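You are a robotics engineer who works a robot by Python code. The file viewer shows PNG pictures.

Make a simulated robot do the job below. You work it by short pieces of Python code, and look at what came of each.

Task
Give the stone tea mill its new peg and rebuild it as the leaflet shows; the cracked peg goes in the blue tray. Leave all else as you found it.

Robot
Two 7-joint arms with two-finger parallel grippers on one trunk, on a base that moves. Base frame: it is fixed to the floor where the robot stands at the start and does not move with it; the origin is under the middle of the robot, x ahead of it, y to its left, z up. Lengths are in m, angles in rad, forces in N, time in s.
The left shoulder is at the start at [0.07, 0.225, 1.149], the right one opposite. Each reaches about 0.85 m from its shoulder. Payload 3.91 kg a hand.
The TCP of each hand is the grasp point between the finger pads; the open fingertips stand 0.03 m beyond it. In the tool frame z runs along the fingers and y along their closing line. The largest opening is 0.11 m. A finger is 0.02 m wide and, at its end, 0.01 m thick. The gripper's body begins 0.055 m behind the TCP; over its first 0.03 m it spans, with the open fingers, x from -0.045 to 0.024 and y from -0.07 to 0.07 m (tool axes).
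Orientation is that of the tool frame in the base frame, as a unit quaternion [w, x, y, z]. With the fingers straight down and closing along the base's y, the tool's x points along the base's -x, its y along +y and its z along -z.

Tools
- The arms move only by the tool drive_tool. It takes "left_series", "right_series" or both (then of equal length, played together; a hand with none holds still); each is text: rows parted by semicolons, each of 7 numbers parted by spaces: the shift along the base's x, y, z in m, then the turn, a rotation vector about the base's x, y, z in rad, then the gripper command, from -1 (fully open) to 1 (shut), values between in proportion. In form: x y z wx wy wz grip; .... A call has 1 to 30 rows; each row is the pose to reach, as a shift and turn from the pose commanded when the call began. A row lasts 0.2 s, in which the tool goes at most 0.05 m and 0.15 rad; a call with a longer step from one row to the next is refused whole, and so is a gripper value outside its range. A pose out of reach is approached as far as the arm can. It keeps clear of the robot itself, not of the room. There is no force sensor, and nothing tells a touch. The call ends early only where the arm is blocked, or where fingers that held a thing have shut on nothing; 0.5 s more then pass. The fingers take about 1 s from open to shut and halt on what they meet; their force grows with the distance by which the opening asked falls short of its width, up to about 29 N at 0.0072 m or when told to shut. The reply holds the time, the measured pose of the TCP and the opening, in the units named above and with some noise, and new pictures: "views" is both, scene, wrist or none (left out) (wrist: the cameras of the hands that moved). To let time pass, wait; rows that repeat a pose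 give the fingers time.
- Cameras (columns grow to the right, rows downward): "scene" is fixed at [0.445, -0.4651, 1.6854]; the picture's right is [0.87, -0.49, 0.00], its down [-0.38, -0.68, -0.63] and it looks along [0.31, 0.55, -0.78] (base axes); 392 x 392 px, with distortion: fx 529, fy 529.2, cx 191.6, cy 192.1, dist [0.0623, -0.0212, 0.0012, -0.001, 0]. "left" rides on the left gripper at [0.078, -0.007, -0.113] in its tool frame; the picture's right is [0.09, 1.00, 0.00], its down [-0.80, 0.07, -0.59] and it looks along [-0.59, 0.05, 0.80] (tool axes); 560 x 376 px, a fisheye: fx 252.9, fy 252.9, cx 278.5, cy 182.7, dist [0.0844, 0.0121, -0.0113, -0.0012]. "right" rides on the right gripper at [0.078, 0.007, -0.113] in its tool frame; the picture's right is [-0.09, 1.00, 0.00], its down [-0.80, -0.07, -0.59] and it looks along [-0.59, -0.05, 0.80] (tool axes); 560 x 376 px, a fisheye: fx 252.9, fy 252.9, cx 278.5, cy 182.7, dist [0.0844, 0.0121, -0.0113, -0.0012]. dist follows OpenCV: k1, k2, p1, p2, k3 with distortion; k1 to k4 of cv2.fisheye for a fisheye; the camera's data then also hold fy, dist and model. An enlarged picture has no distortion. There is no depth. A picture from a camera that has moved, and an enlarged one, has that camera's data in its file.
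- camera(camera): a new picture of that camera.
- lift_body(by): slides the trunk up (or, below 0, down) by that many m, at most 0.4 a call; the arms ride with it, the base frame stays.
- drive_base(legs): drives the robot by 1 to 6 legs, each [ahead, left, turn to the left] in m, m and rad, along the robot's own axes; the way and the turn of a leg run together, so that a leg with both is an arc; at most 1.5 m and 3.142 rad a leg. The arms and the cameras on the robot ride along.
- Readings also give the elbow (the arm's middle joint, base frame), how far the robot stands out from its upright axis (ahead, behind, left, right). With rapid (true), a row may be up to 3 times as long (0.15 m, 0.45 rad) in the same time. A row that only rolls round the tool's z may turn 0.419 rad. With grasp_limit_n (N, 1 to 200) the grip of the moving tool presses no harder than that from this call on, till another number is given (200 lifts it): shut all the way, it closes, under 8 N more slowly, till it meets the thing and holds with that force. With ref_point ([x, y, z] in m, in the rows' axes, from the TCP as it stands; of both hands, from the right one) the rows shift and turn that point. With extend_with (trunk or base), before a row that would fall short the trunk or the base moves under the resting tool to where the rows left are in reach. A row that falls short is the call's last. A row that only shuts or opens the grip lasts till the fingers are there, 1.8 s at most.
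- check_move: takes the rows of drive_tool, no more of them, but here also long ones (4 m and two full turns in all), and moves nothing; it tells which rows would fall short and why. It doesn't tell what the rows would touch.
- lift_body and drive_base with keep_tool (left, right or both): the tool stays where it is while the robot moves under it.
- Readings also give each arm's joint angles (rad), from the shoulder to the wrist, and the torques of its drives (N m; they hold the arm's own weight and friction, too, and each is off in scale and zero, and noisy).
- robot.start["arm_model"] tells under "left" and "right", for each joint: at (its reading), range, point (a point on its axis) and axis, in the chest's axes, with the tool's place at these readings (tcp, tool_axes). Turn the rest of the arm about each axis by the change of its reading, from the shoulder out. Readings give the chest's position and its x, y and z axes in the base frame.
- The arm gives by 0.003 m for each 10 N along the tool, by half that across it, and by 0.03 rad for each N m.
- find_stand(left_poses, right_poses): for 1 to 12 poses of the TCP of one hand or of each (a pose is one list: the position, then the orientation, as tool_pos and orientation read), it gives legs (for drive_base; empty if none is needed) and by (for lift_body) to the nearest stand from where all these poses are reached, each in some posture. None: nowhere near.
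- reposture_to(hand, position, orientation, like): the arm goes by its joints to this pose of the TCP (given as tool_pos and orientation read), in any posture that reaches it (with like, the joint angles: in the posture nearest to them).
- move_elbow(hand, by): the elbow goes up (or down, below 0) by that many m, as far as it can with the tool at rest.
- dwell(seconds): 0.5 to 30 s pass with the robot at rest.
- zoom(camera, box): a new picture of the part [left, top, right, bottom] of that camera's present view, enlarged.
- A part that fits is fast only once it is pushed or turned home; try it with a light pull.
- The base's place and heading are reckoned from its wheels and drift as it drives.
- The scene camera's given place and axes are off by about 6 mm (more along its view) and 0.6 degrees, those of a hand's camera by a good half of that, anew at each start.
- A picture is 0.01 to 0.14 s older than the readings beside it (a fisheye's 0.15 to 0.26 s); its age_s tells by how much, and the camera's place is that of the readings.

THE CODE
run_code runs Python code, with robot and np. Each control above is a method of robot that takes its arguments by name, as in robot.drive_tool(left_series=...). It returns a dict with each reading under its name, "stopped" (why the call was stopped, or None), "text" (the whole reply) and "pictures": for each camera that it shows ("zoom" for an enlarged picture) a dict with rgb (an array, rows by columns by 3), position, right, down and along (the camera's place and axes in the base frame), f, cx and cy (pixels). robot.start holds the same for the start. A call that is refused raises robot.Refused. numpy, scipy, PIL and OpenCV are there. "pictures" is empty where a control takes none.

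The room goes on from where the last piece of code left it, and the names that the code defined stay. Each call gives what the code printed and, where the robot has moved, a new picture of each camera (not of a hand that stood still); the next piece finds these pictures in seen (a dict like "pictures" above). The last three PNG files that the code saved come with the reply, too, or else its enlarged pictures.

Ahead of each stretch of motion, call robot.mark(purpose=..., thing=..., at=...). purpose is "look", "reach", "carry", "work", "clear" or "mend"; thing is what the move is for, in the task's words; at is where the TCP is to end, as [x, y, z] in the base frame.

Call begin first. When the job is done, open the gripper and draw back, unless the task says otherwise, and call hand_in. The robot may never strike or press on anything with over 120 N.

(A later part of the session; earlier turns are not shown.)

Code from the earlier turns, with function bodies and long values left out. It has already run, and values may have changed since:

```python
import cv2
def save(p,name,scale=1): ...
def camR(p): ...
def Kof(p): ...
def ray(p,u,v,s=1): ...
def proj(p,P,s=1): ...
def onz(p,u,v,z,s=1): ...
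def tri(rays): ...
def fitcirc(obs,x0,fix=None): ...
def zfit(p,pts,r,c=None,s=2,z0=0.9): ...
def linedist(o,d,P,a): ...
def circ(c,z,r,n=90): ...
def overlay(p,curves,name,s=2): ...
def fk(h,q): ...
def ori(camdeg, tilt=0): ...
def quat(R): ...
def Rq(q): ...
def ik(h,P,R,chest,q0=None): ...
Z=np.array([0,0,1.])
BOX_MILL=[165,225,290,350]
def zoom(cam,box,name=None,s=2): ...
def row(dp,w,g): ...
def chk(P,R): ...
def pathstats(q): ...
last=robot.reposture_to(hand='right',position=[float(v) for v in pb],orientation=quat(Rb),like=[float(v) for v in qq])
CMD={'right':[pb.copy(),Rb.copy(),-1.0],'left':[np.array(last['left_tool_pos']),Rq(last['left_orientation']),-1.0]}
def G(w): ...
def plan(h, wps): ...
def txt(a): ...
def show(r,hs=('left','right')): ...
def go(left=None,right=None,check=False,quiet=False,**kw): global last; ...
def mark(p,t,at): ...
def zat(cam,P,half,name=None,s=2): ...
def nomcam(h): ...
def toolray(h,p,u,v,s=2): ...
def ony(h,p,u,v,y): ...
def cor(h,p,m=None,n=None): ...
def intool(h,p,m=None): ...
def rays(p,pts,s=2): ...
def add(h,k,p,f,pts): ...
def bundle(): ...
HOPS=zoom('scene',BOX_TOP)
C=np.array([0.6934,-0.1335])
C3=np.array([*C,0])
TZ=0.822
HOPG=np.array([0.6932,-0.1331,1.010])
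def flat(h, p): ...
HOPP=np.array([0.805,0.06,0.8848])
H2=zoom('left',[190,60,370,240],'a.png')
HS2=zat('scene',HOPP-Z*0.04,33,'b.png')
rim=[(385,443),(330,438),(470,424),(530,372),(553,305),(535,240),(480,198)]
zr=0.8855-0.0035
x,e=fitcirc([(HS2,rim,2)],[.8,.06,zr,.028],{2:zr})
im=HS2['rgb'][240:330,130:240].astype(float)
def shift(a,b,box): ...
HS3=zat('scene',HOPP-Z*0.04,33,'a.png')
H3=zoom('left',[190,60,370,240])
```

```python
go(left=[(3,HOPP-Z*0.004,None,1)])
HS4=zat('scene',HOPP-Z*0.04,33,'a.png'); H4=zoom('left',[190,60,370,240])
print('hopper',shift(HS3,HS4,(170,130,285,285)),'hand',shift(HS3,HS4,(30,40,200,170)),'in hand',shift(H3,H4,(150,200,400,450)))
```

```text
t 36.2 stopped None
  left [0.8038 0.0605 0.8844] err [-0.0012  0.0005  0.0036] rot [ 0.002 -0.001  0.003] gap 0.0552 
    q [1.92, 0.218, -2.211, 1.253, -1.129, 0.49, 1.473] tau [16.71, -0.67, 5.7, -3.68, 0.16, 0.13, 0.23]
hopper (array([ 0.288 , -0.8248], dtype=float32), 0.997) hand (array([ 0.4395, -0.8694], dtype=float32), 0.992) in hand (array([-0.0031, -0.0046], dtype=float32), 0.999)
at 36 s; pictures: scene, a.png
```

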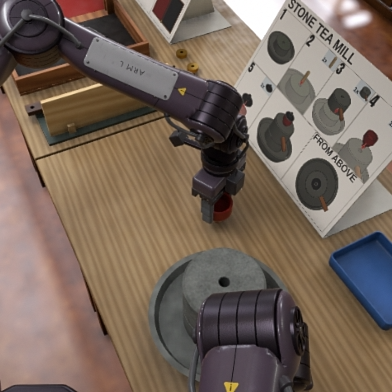

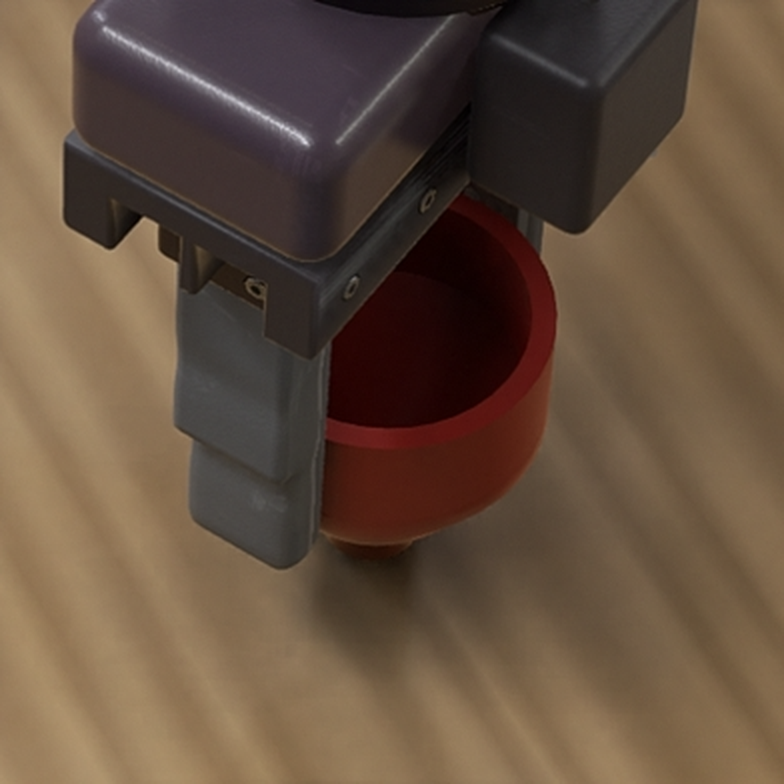

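```python
HOPP=HOPP-Z*0.0018
mark('clear','hopper of the mill',HOPP+Z*0.08)
go(left=[(1,HOPP,None,G(0.051)),(3,HOPP,None,G(0.058)),(5,HOPP,None,G(0.075))])
H5=zoom('left',[190,60,370,240],'b.png'); HS5=zat('scene',HOPP-Z*0.04,33,'a.png')
```

```text
t 37.9 stopped None
  left [0.8037 0.0604 0.8845] err [-0.0013  0.0004  0.0015] rot [0.004 0.002 0.003] gap 0.0754 
    q [1.922, 0.215, -2.211, 1.251, -1.136, 0.494, 1.47] tau [20.09, -0.74, 6.58, -4.85, -0.02, -0.04, 0.19]
at 38 s; pictures: scene, left, b.png, a.png
```

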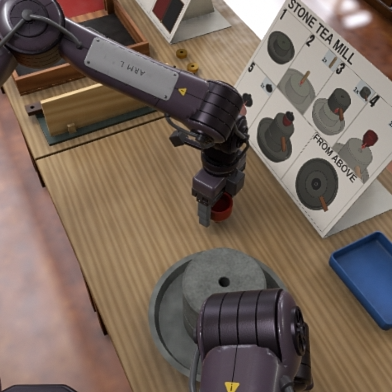

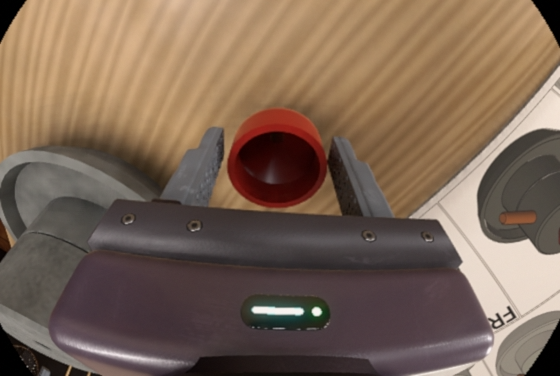

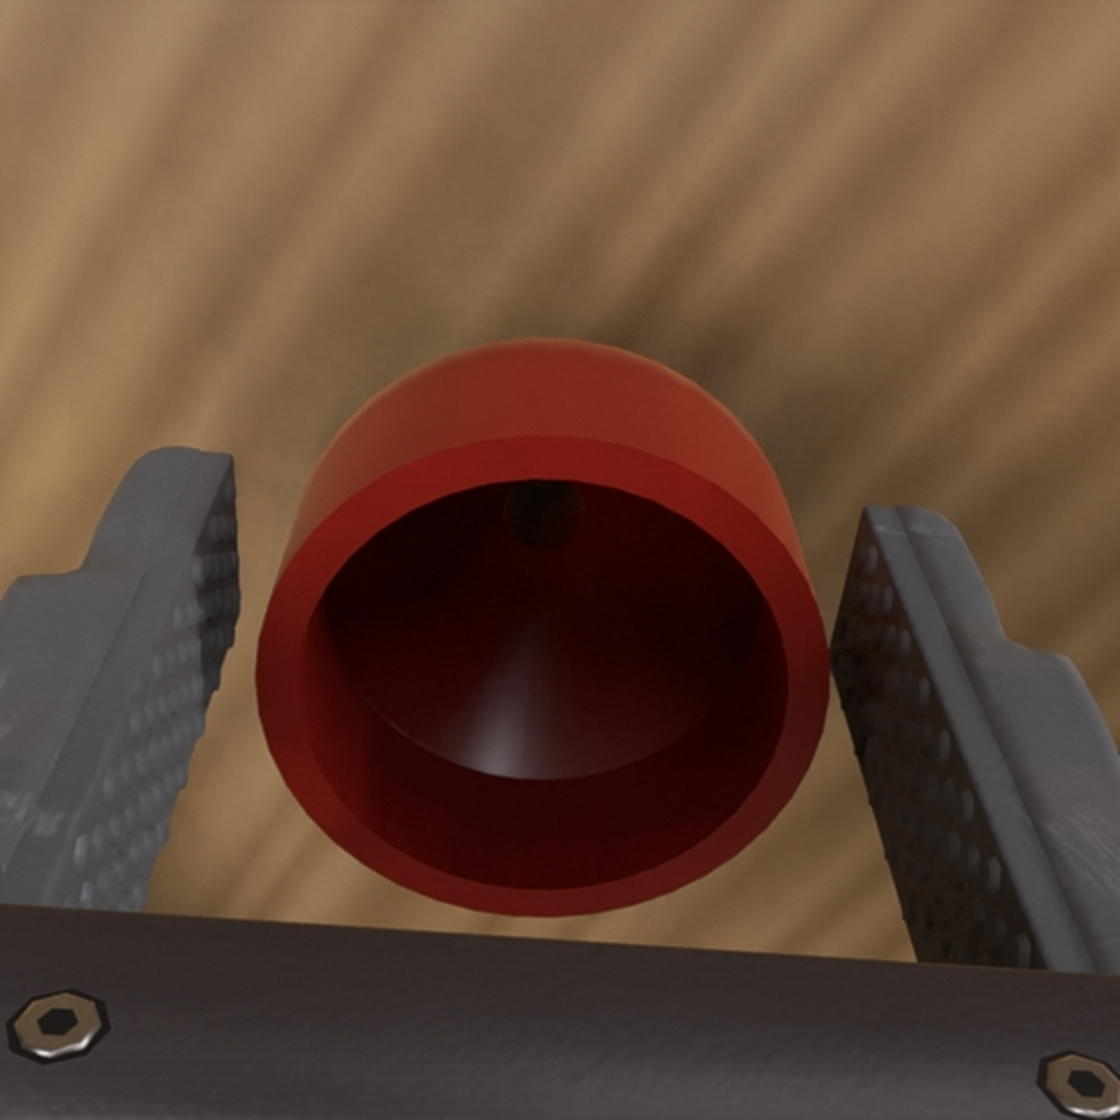

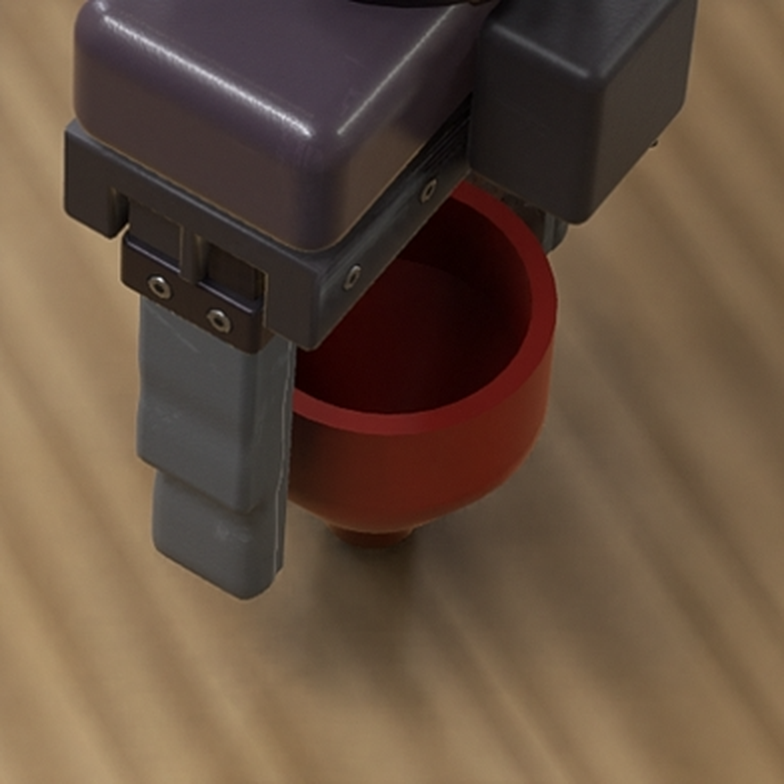

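```python
dL=np.array([-0.0013,0.0004,0.0013]); CMD['left'][0]=CMD['left'][0]+dL; HOPP=HOPP+dL; HOPG=HOPG+dL
AZ=247.1; hd=np.array([np.cos(np.radians(AZ)),np.sin(np.radians(AZ)),0]); side=np.cross(Z,hd)
RH=ori(AZ,10); LH=ori(AZ-180,30)
RG=C3+hd*0.0825+Z*0.942; LG=C3-hd*0.0578+Z*0.953
mark('reach','upper stone of the mill',LG)
go(left=[(4,HOPP+Z*0.055,None,G(0.09)),(10,C3-hd*0.125+Z*0.962,ori(75,24),-1),(15,LG-hd*0.008,LH,-1)],
   right=[(5,CMD['right'][0],None,None),(11,RG+hd*0.022+Z*0.018,RH,G(0.05)),(15,RG,RH,G(0.04))],grasp_limit_n=200)
FREE=last
L6=zoom('left',[160,30,400,250],'a.png'); R6=zoom('right',[180,30,380,230],'b.png'); zoom('scene',BOX_MILL,'c.png')
```

```text
Traceback (most recent call last):
  File "code34", line 7, in <module>
    go(left=[(4,HOPP+Z*0.055,None,G(0.09)),(10,C3-hd*0.125+Z*0.962,ori(75,24),-1),(15,LG-hd*0.008,LH,-1)],
    ~~^^^^^^^^^^^^^^^^^^^^^^^^^^^^^^^^^^^^^^^^^^^^^^^^^^^^^^^^^^^^^^^^^^^^^^^^^^^^^^^^^^^^^^^^^^^^^^^^^^^^
  File "code18", line 31, in go
    last=robot.drive_tool(**args,**kw)
Refused: row 7 steps farther than a row can; nothing moved
at 38 s; pictures: scene
```

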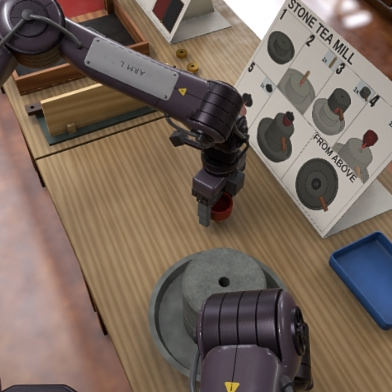

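```python
go(left=[(4,HOPP+Z*0.055,None,G(0.09)),(13,C3-hd*0.125+Z*0.962,ori(75,24),-1),(18,LG-hd*0.008,LH,-1)],
   right=[(8,CMD['right'][0],None,None),(14,RG+hd*0.022+Z*0.018,RH,G(0.05)),(18,RG,RH,G(0.04))],grasp_limit_n=200)
FREE=last
L6=zoom('left',[160,30,400,250],'a.png'); R6=zoom('right',[180,30,380,230],'b.png'); zoom('scene',BOX_MILL,'c.png')
```

```text
t 42.1 stopped None
  left [ 0.7191 -0.0729  0.953 ] err [ 0.0001 -0.      0.    ] rot [0.002 0.002 0.002] gap 0.1099 
    q [1.951, 0.358, -1.998, 1.527, -0.834, 0.712, 0.988] tau [18.33, -0.36, 8.76, -4.2, 0.82, 0.16, 0.18]
  right [ 0.6619 -0.2088  0.9421] err [0.0006 0.0007 0.0001] rot [-0.001  0.001  0.001] gap 0.0392 
    q [2.175, 0.829, -2.103, 2.072, -1.138, 0.304, 1.632] tau [12.49, -1.83, 7.81, -2.58, 0.3, -0.04, -0.06]
at 42 s; pictures: scene, right, left, a.png, b.png, c.png
```

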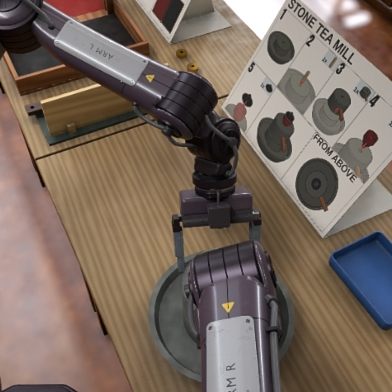

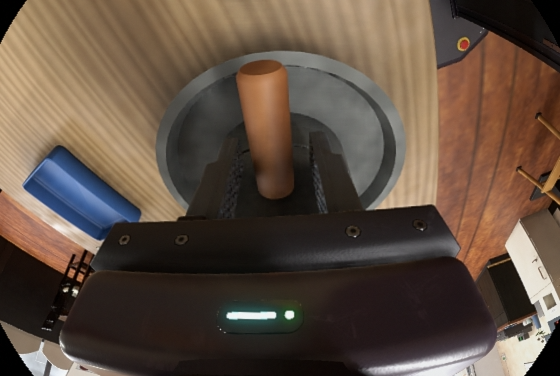

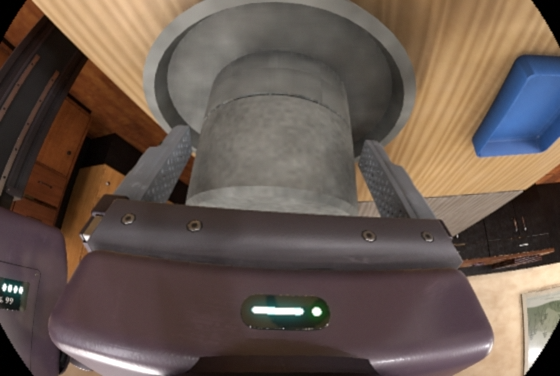

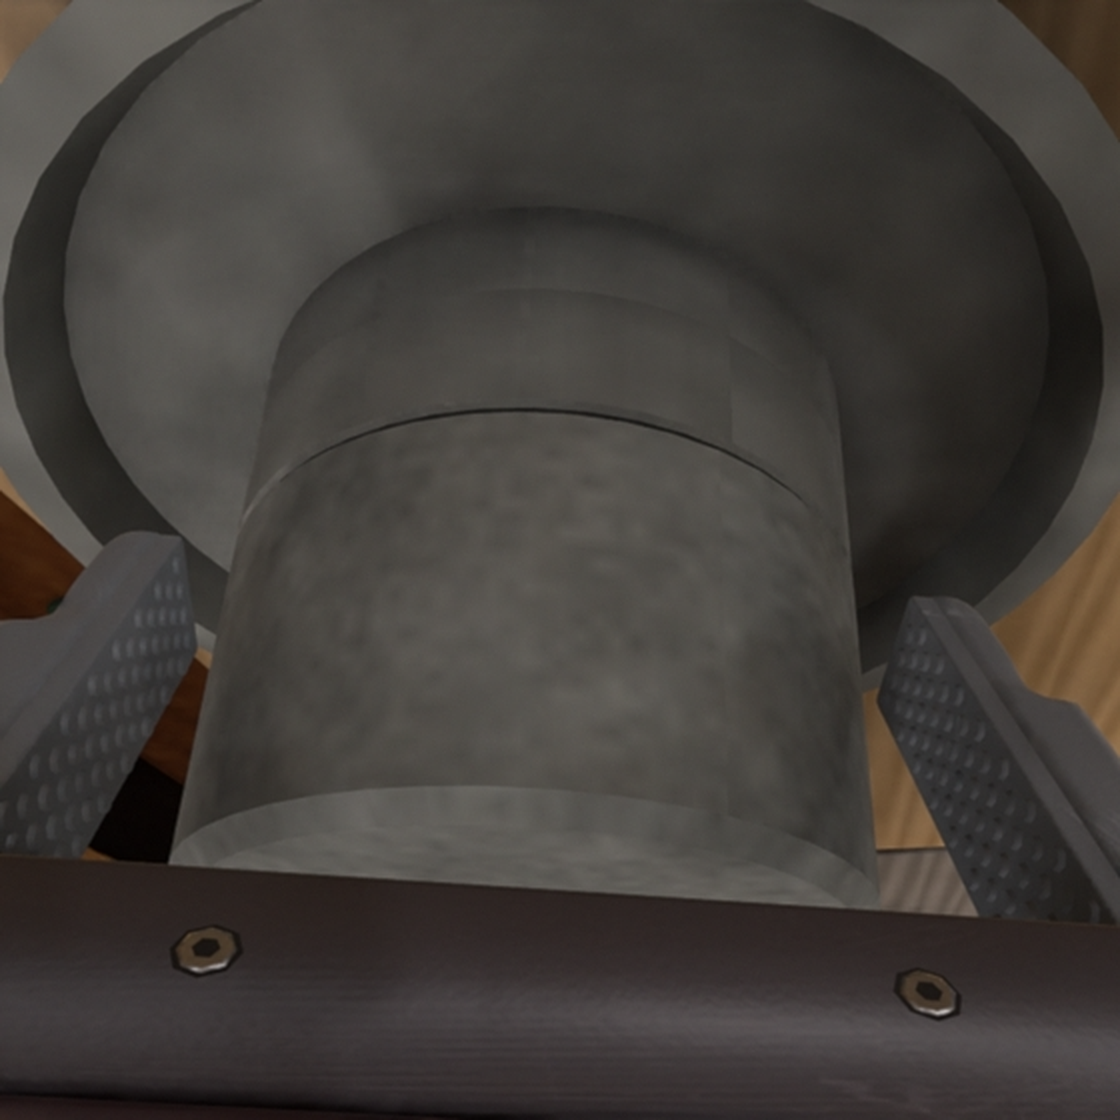

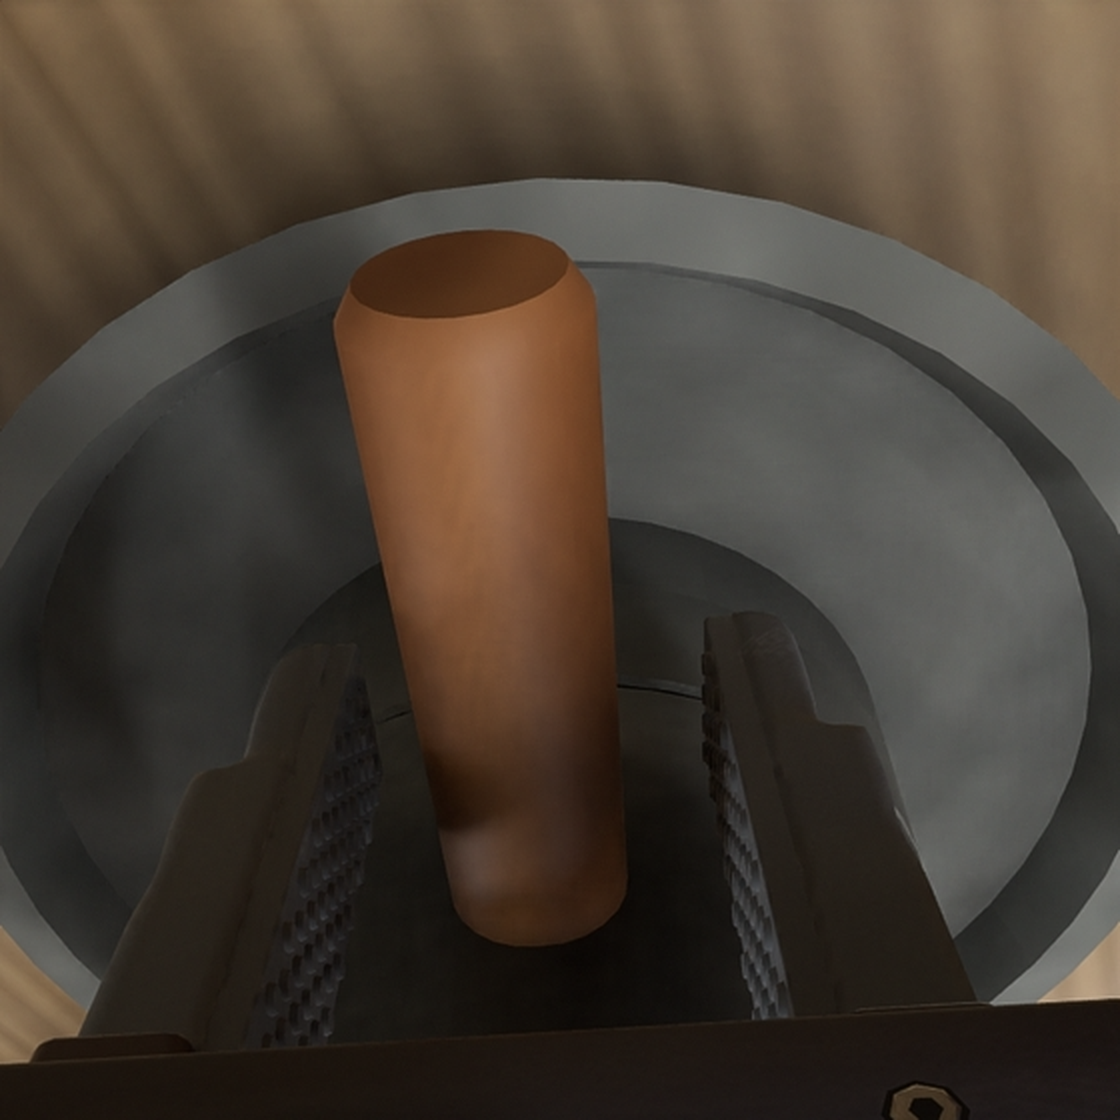

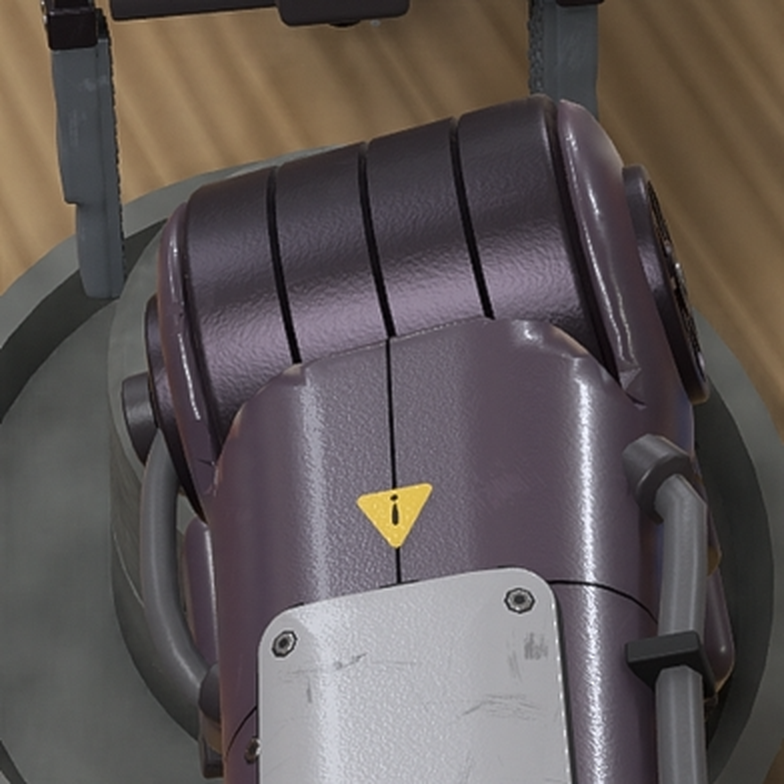

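```python
def loc(P): d=np.array([*P[:2],0])-C3; return np.array([d@hd,d@side])
x,e=fitcirc([(cor('left',L6),[(200,838),(300,802),(470,785),(650,805),(800,848),(860,880)],2)],[*C,.96,.065],{3:0.0648}); print('stone from left',x,e,loc(x))
print('handle',[loc(onz(cor('right',R6),u,v,0.935,2)) for u,v in [(460,273),(500,600),(538,880)]])
def wrench(h,r,r0):
    q=np.array(r[h+'_joint angles']); p,R,pts,axs=fk(h,q)
    J=np.c_[np.cross(axs,p-pts),axs]; dt=np.array(r[h+'_joint torques'])-r0[h+'_joint torques']
    w=1/np.array([.7,.7,.5,.5,.15,.15,.08]); A=np.r_[J*w[:,None],np.c_[np.zeros((3,3)),np.eye(3)/0.7]]
    W=-np.linalg.lstsq(A,np.r_[dt*w,0,0,0],rcond=None)[0]  # on the hand
    B=np.stack([hd,side,Z]); return (B@W[:3]).round(1),(B@W[3:]).round(2)
go(left=[(4,LG,None,-1),(6,LG,None,-1),(10,LG+hd*0.0055,None,-1)],right=[(2,RG,None,1),(6,RG,None,1),(10,RG-hd*0.0025,None,1)])
for h in ('left','right'): print(h,wrench(h,last,FREE))
L7=zoom('left',[160,30,400,250],'a.png'); R7=zoom('right',[180,30,380,230],'b.png')
```

```text
stone from left [ 0.6921 -0.1405  0.9579  0.0648] 0.0011979175228668398 [0.0069 0.0016]
handle [array([0.1395, 0.0004]), array([0.1084, 0.0007]), array([0.0677, 0.0007])]
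t 44.4 stopped None
  left [ 0.7146 -0.0819  0.9526] err [ 0.0008  0.0034 -0.0004] rot [0.005 0.    0.009] gap 0.1099 
    q [1.944, 0.344, -1.984, 1.532, -0.836, 0.695, 1.009] tau [16.89, -3.21, 9.7, -2.42, 1.6, 0.89, 0.15]
  right [ 0.6619 -0.2089  0.9423] err [-0.0004 -0.0017  0.0003] rot [ 0.    -0.001 -0.003] gap 0.0217 
    q [2.173, 0.829, -2.1, 2.072, -1.14, 0.304, 1.635] tau [11.93, -4.49, 9.91, -2.42, 2.2, 0.24, 0.02]
left (array([-6.1,  0. ,  2. ]), array([0.21, 0.1 , 0.15]))
right (array([10.6,  1.1,  1.3]), array([0.14, 0.7 , 0.06]))
at 44 s; pictures: scene, right, left, a.png, b.png
```

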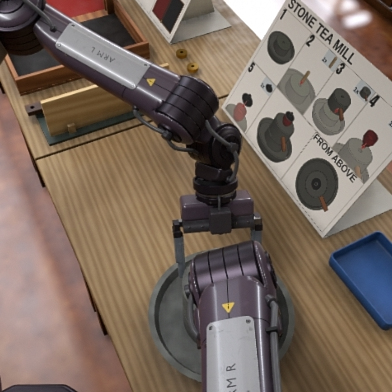

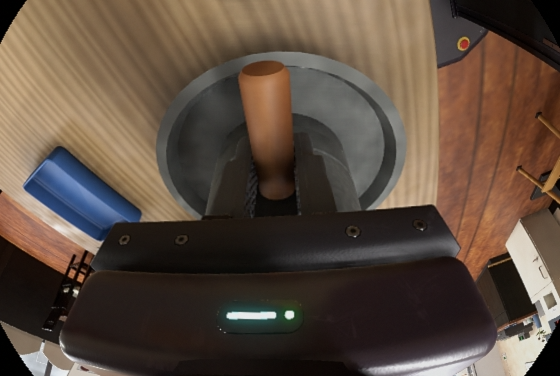

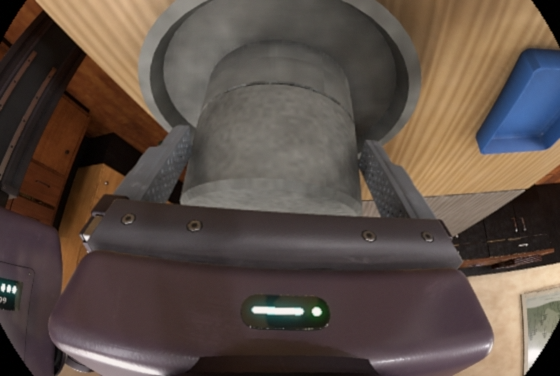

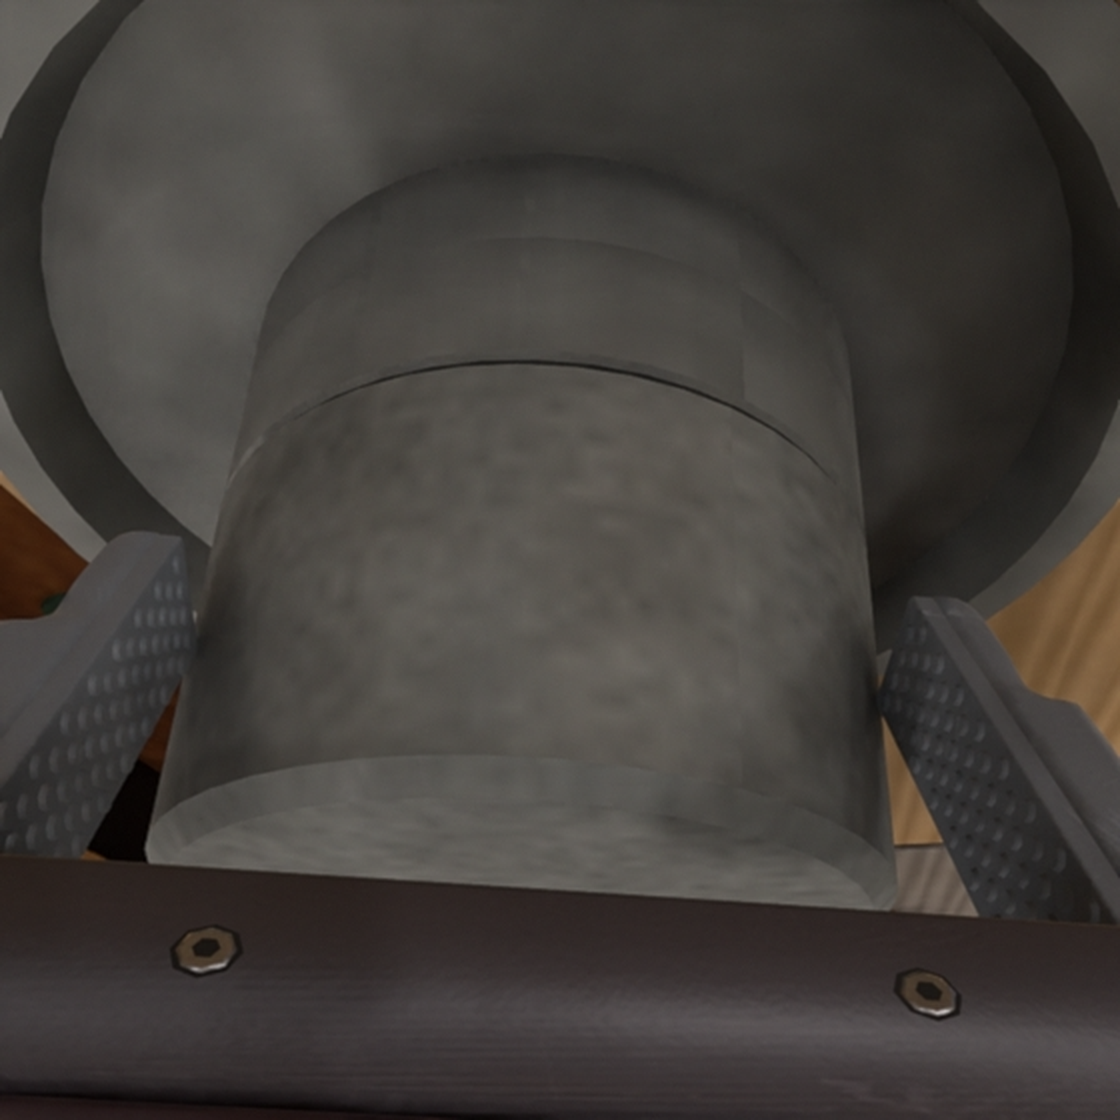

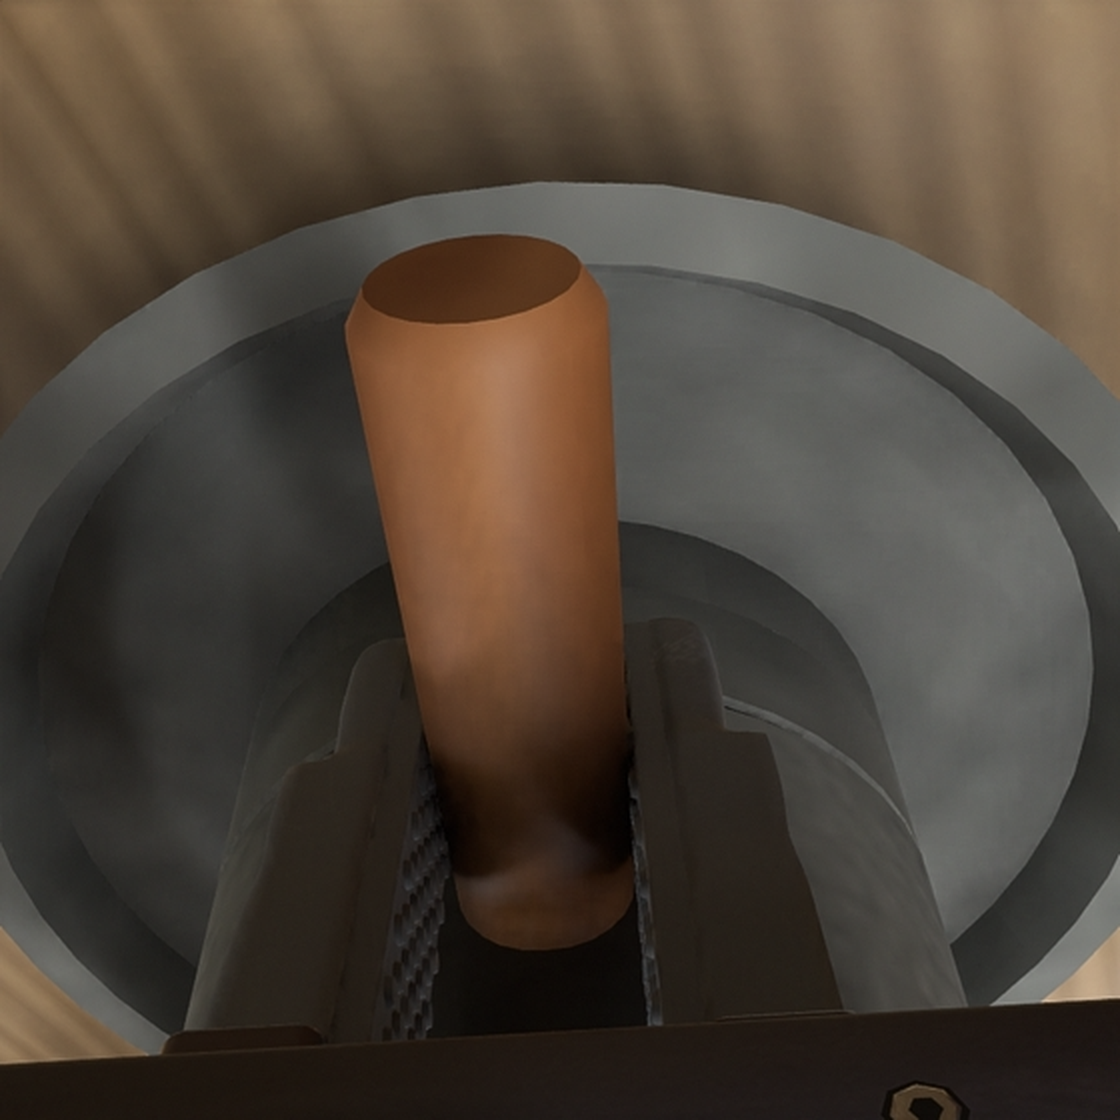

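```python
LGP=LG+hd*0.0115; RGP=RG-hd*0.0045
go(left=[(3,LGP,None,-1)],right=[(3,RGP,None,1)])
for h in ('left','right'): print(h,wrench(h,last,FREE))
SQ=last; L8=zoom('left',[160,30,400,250]); R8=zoom('right',[180,30,380,230])
PK=np.array([0.64,0.105,0])
mark('carry','upper stone of the mill',PK+hd*0.08+Z*0.868)
go(left=[(6,LGP+Z*0.014,None,-1)],right=[(6,RGP+Z*0.014,None,1)])
for h in ('left','right'): print(h,wrench(h,last,FREE))
L9=zoom('left',[160,30,400,250],'a.png'); R9=zoom('right',[180,30,380,230],'b.png')
print(shift(L8,L9,(130,300,400,425)),shift(R8,R9,(185,115,300,200)))
```

```text
t 45.2 stopped None
  left [ 0.7145 -0.0822  0.9527] err [ 0.0031  0.0086 -0.0003] rot [ 0.014 -0.003  0.008] gap 0.1099 
    q [1.948, 0.335, -1.983, 1.529, -0.845, 0.691, 1.012] tau [15.58, -7.49, 13.17, -0.19, 3.72, 1.57, 0.43]
  right [ 0.6619 -0.2089  0.9423] err [-0.0011 -0.0035  0.0003] rot [-0.003  0.004 -0.002] gap 0.0217 
    q [2.171, 0.827, -2.1, 2.07, -1.141, 0.305, 1.634] tau [12.64, -5.04, 11.2, -1.99, 3.76, 0.33, -0.08]
left (array([-18.6,  -1.6,   3.4]), array([ 0.17,  0.23, -0.18]))
right (array([15.1,  2.5,  1.6]), array([ 0.03,  0.33, -0.03]))
t 46.9 stopped None
  left [ 0.7144 -0.0837  0.9578] err [ 0.003   0.0071 -0.0092] rot [ 0.031 -0.002  0.01 ] gap 0.11 
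    q [1.965, 0.33, -1.976, 1.539, -0.869, 0.693, 1.023] tau [22.75, -4.78, 18.92, -3.23, 5.26, 2.66, 0.31]
  right [ 0.6615 -0.2094  0.9489] err [-0.0015 -0.004  -0.0071] rot [-0.012  0.015 -0.004] gap 0.0217 
    q [2.189, 0.822, -2.084, 2.072, -1.171, 0.33, 1.646] tau [16.85, -4.42, 14.57, -3.96, 3.75, 0.23, -0.06]
left (array([-16.2,  -2.1, -13.9]), array([0.41, 0.72, 0.07]))
right (array([ 13.9,   1.4, -11. ]), array([ 0.16,  0.53, -0.02]))
(array([  0.83 , -12.766], dtype=float32), 0.93) (array([0.0365, 1.7674], dtype=float32), 0.962)
at 47 s; pictures: scene, right, left, a.png, b.png
```

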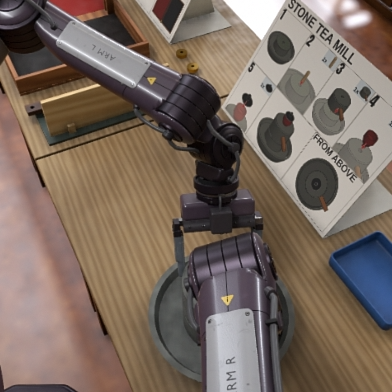

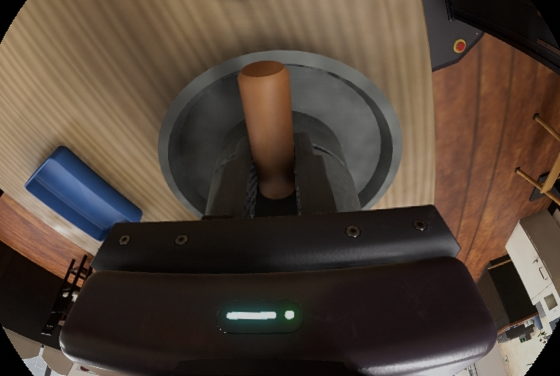

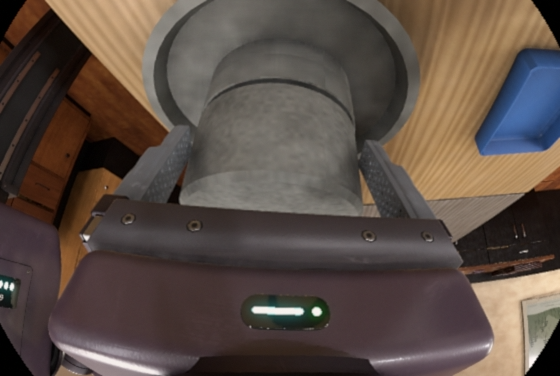

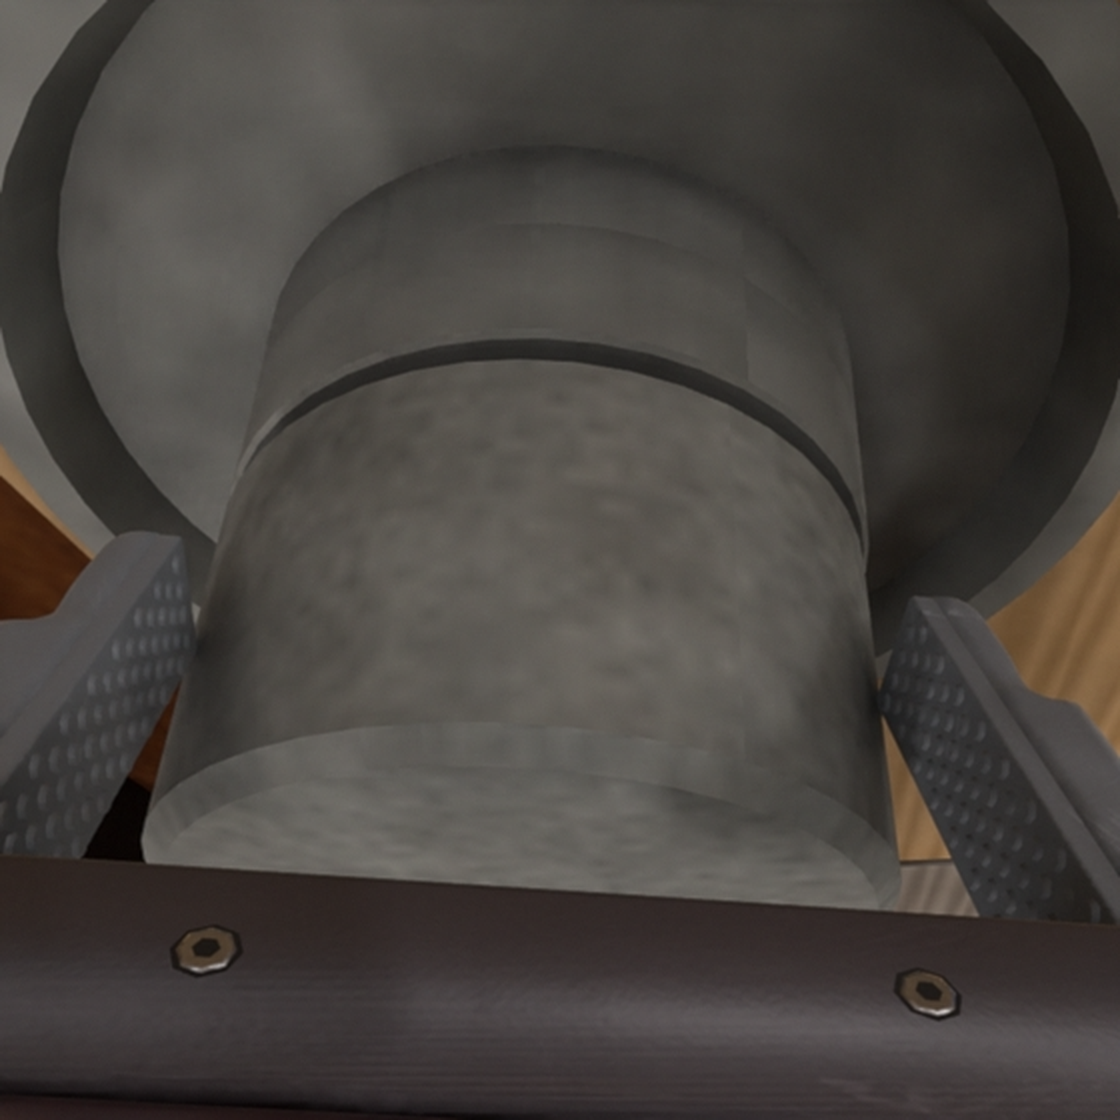

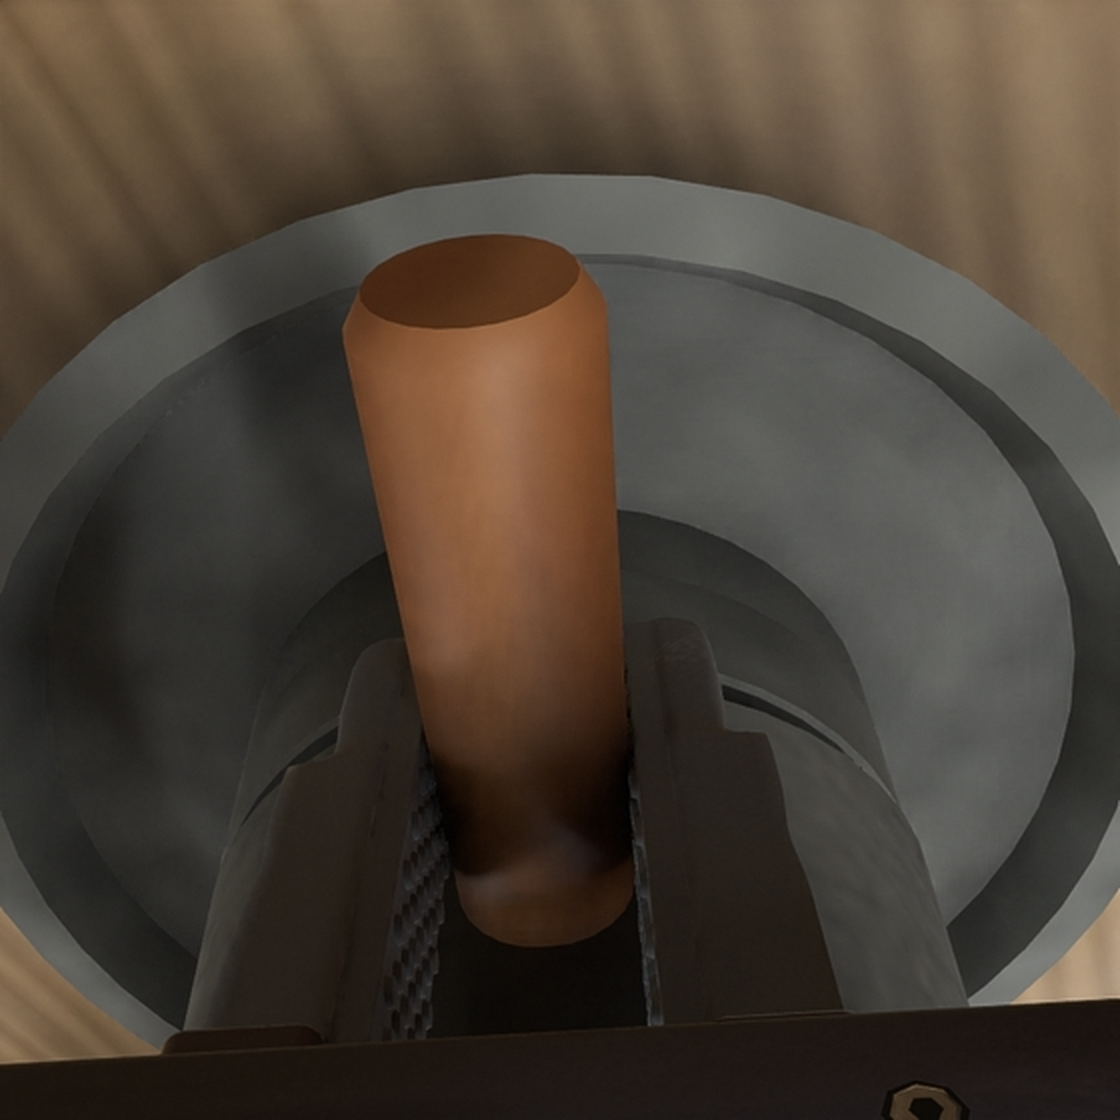

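```python
LGP=LG+hd*0.015; RGP=RG-hd*0.006
go(left=[(2,LGP+Z*0.020,None,-1),(12,LGP+Z*0.0685,None,-1)],right=[(2,RGP+Z*0.0165,None,1),(12,RGP+Z*0.065,None,1)])
for h in ('left','right'): print(h,wrench(h,last,FREE))
UP=last
L10=zoom('left',[160,30,400,250],'a.png'); R10=zoom('right',[180,30,380,230],'b.png')
print(shift(L9,L10,(130,300,400,425)),shift(R9,R10,(185,115,300,200)))
```

```text
t 49.7 stopped None
  left [ 0.7139 -0.0858  1.0122] err [ 0.0038  0.0083 -0.0093] rot [ 0.037 -0.003  0.011] gap 0.11 
    q [2.051, 0.325, -1.929, 1.518, -0.942, 0.778, 1.035] tau [23.1, -4.73, 19.73, -4.2, 5.79, 2.78, 0.34]
  right [ 0.6615 -0.212   1.0024] err [-0.0021 -0.008  -0.0046] rot [-0.015  0.019 -0.005] gap 0.0217 
    q [2.286, 0.817, -2.033, 2.049, -1.258, 0.456, 1.637] tau [16.46, -5.79, 15.7, -4.89, 5.57, 0.11, 0.0]
left (array([-18.6,  -3.7, -14.5]), array([0.46, 0.99, 0.07]))
right (array([22.7,  1. , -9.2]), array([0.18, 0.61, 0.03]))
(array([ 1.6135, -6.3192], dtype=float32), 0.953) (array([-0.7782, -4.8831], dtype=float32), 0.973)
at 50 s; pictures: scene, right, left, a.png, b.png
```

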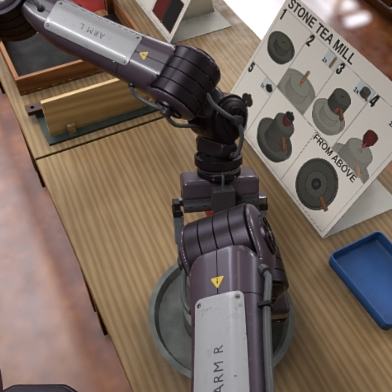

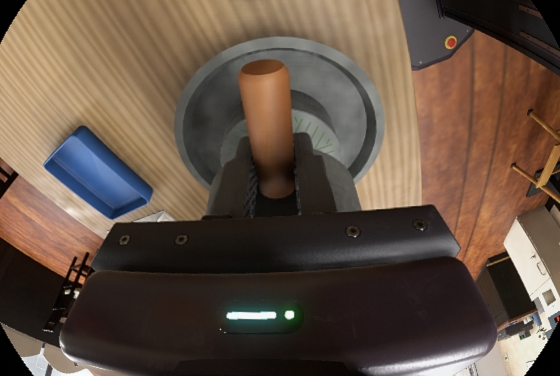

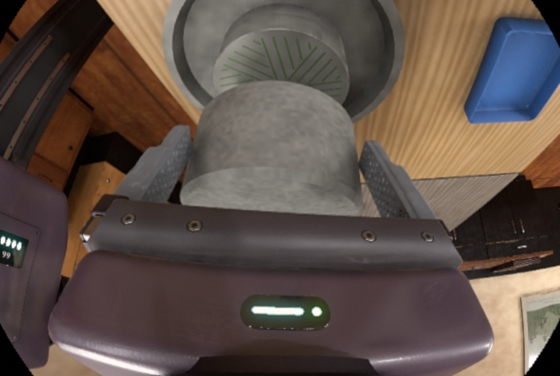

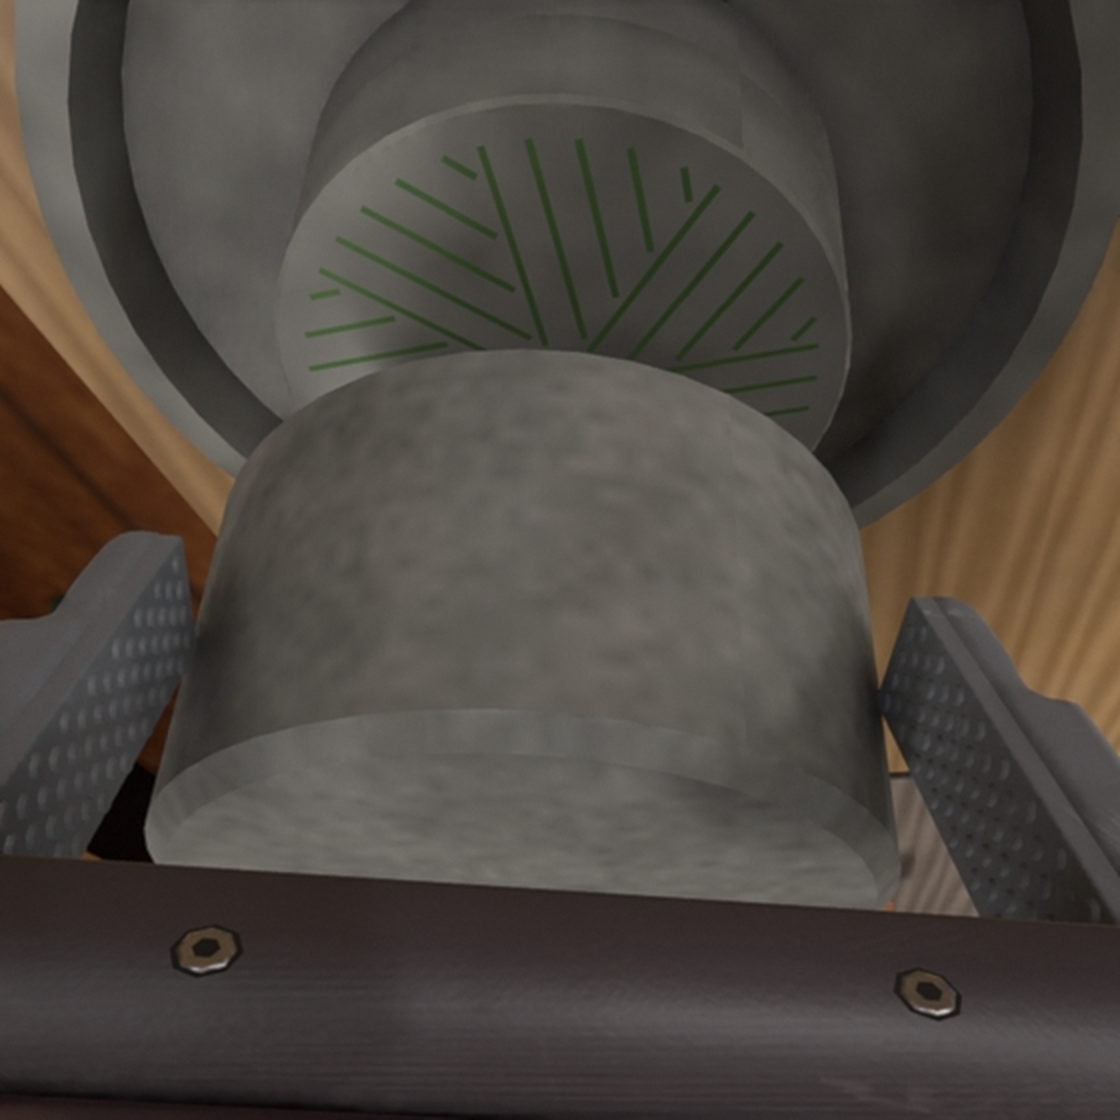

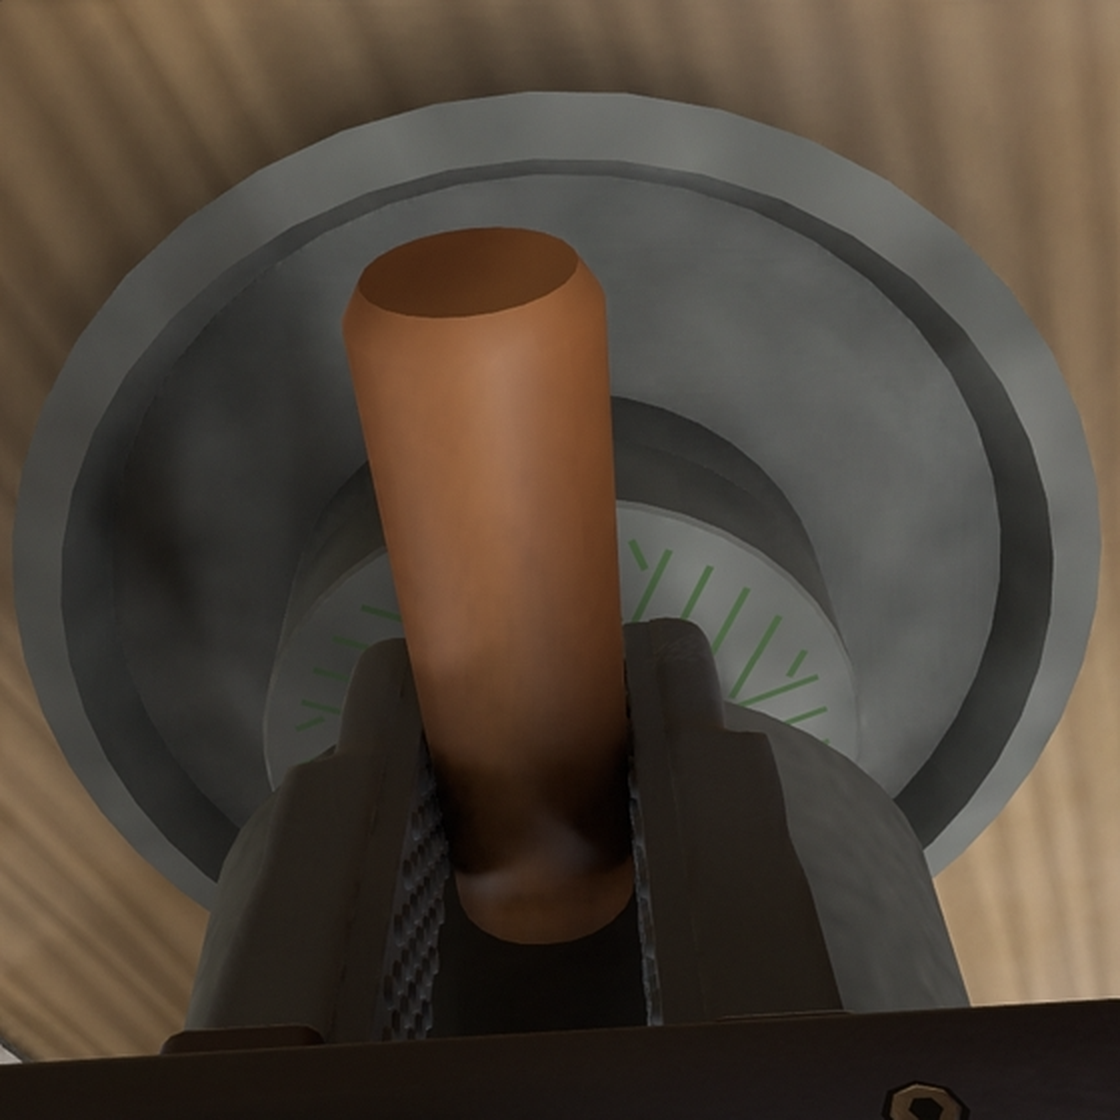

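```python
D=PK-C3; DZ=TZ-0.896
def both(wps,lz=0.0035):
    return go(left=[(t,LGP+d+Z*lz,None,-1) for t,d in wps],right=[(t,RGP+d,None,1) for t,d in wps])
both([(8,D*0.48+Z*0.062),(15,D*0.95+Z*0.01),(19,D+Z*(DZ+0.04))])
L11=zoom('left',[160,30,400,250],'a.png'); R11=zoom('right',[180,30,380,230]); PEGO1=zat('right',C3+Z*0.91,45,'b.png')
print(shift(L10,L11,(130,300,400,425)),shift(R10,R11,(185,115,300,200)))
```

```text
t 53.8 stopped None
  left [0.6579 0.1537 0.9149] err [ 0.0012  0.0093 -0.0076] rot [ 0.031 -0.004  0.012] gap 0.11 
    q [2.051, 0.986, -2.157, 1.869, -1.08, 0.63, 0.541] tau [17.78, -7.48, 16.16, 3.25, 3.72, 5.1, 0.18]
  right [0.607  0.0279 0.9039] err [-0.0032 -0.0066 -0.0041] rot [-0.025  0.016  0.   ] gap 0.0217 
    q [1.988, 0.094, -1.904, 1.866, -1.045, 0.227, 2.201] tau [17.75, 2.82, 15.93, -7.97, 4.58, -2.69, -0.06]
(array([-0.9149, -4.0107], dtype=float32), 0.902) (array([-0.0472, -6.883 ], dtype=float32), 0.97)
at 54 s; pictures: scene, right, left, a.png, b.png
```

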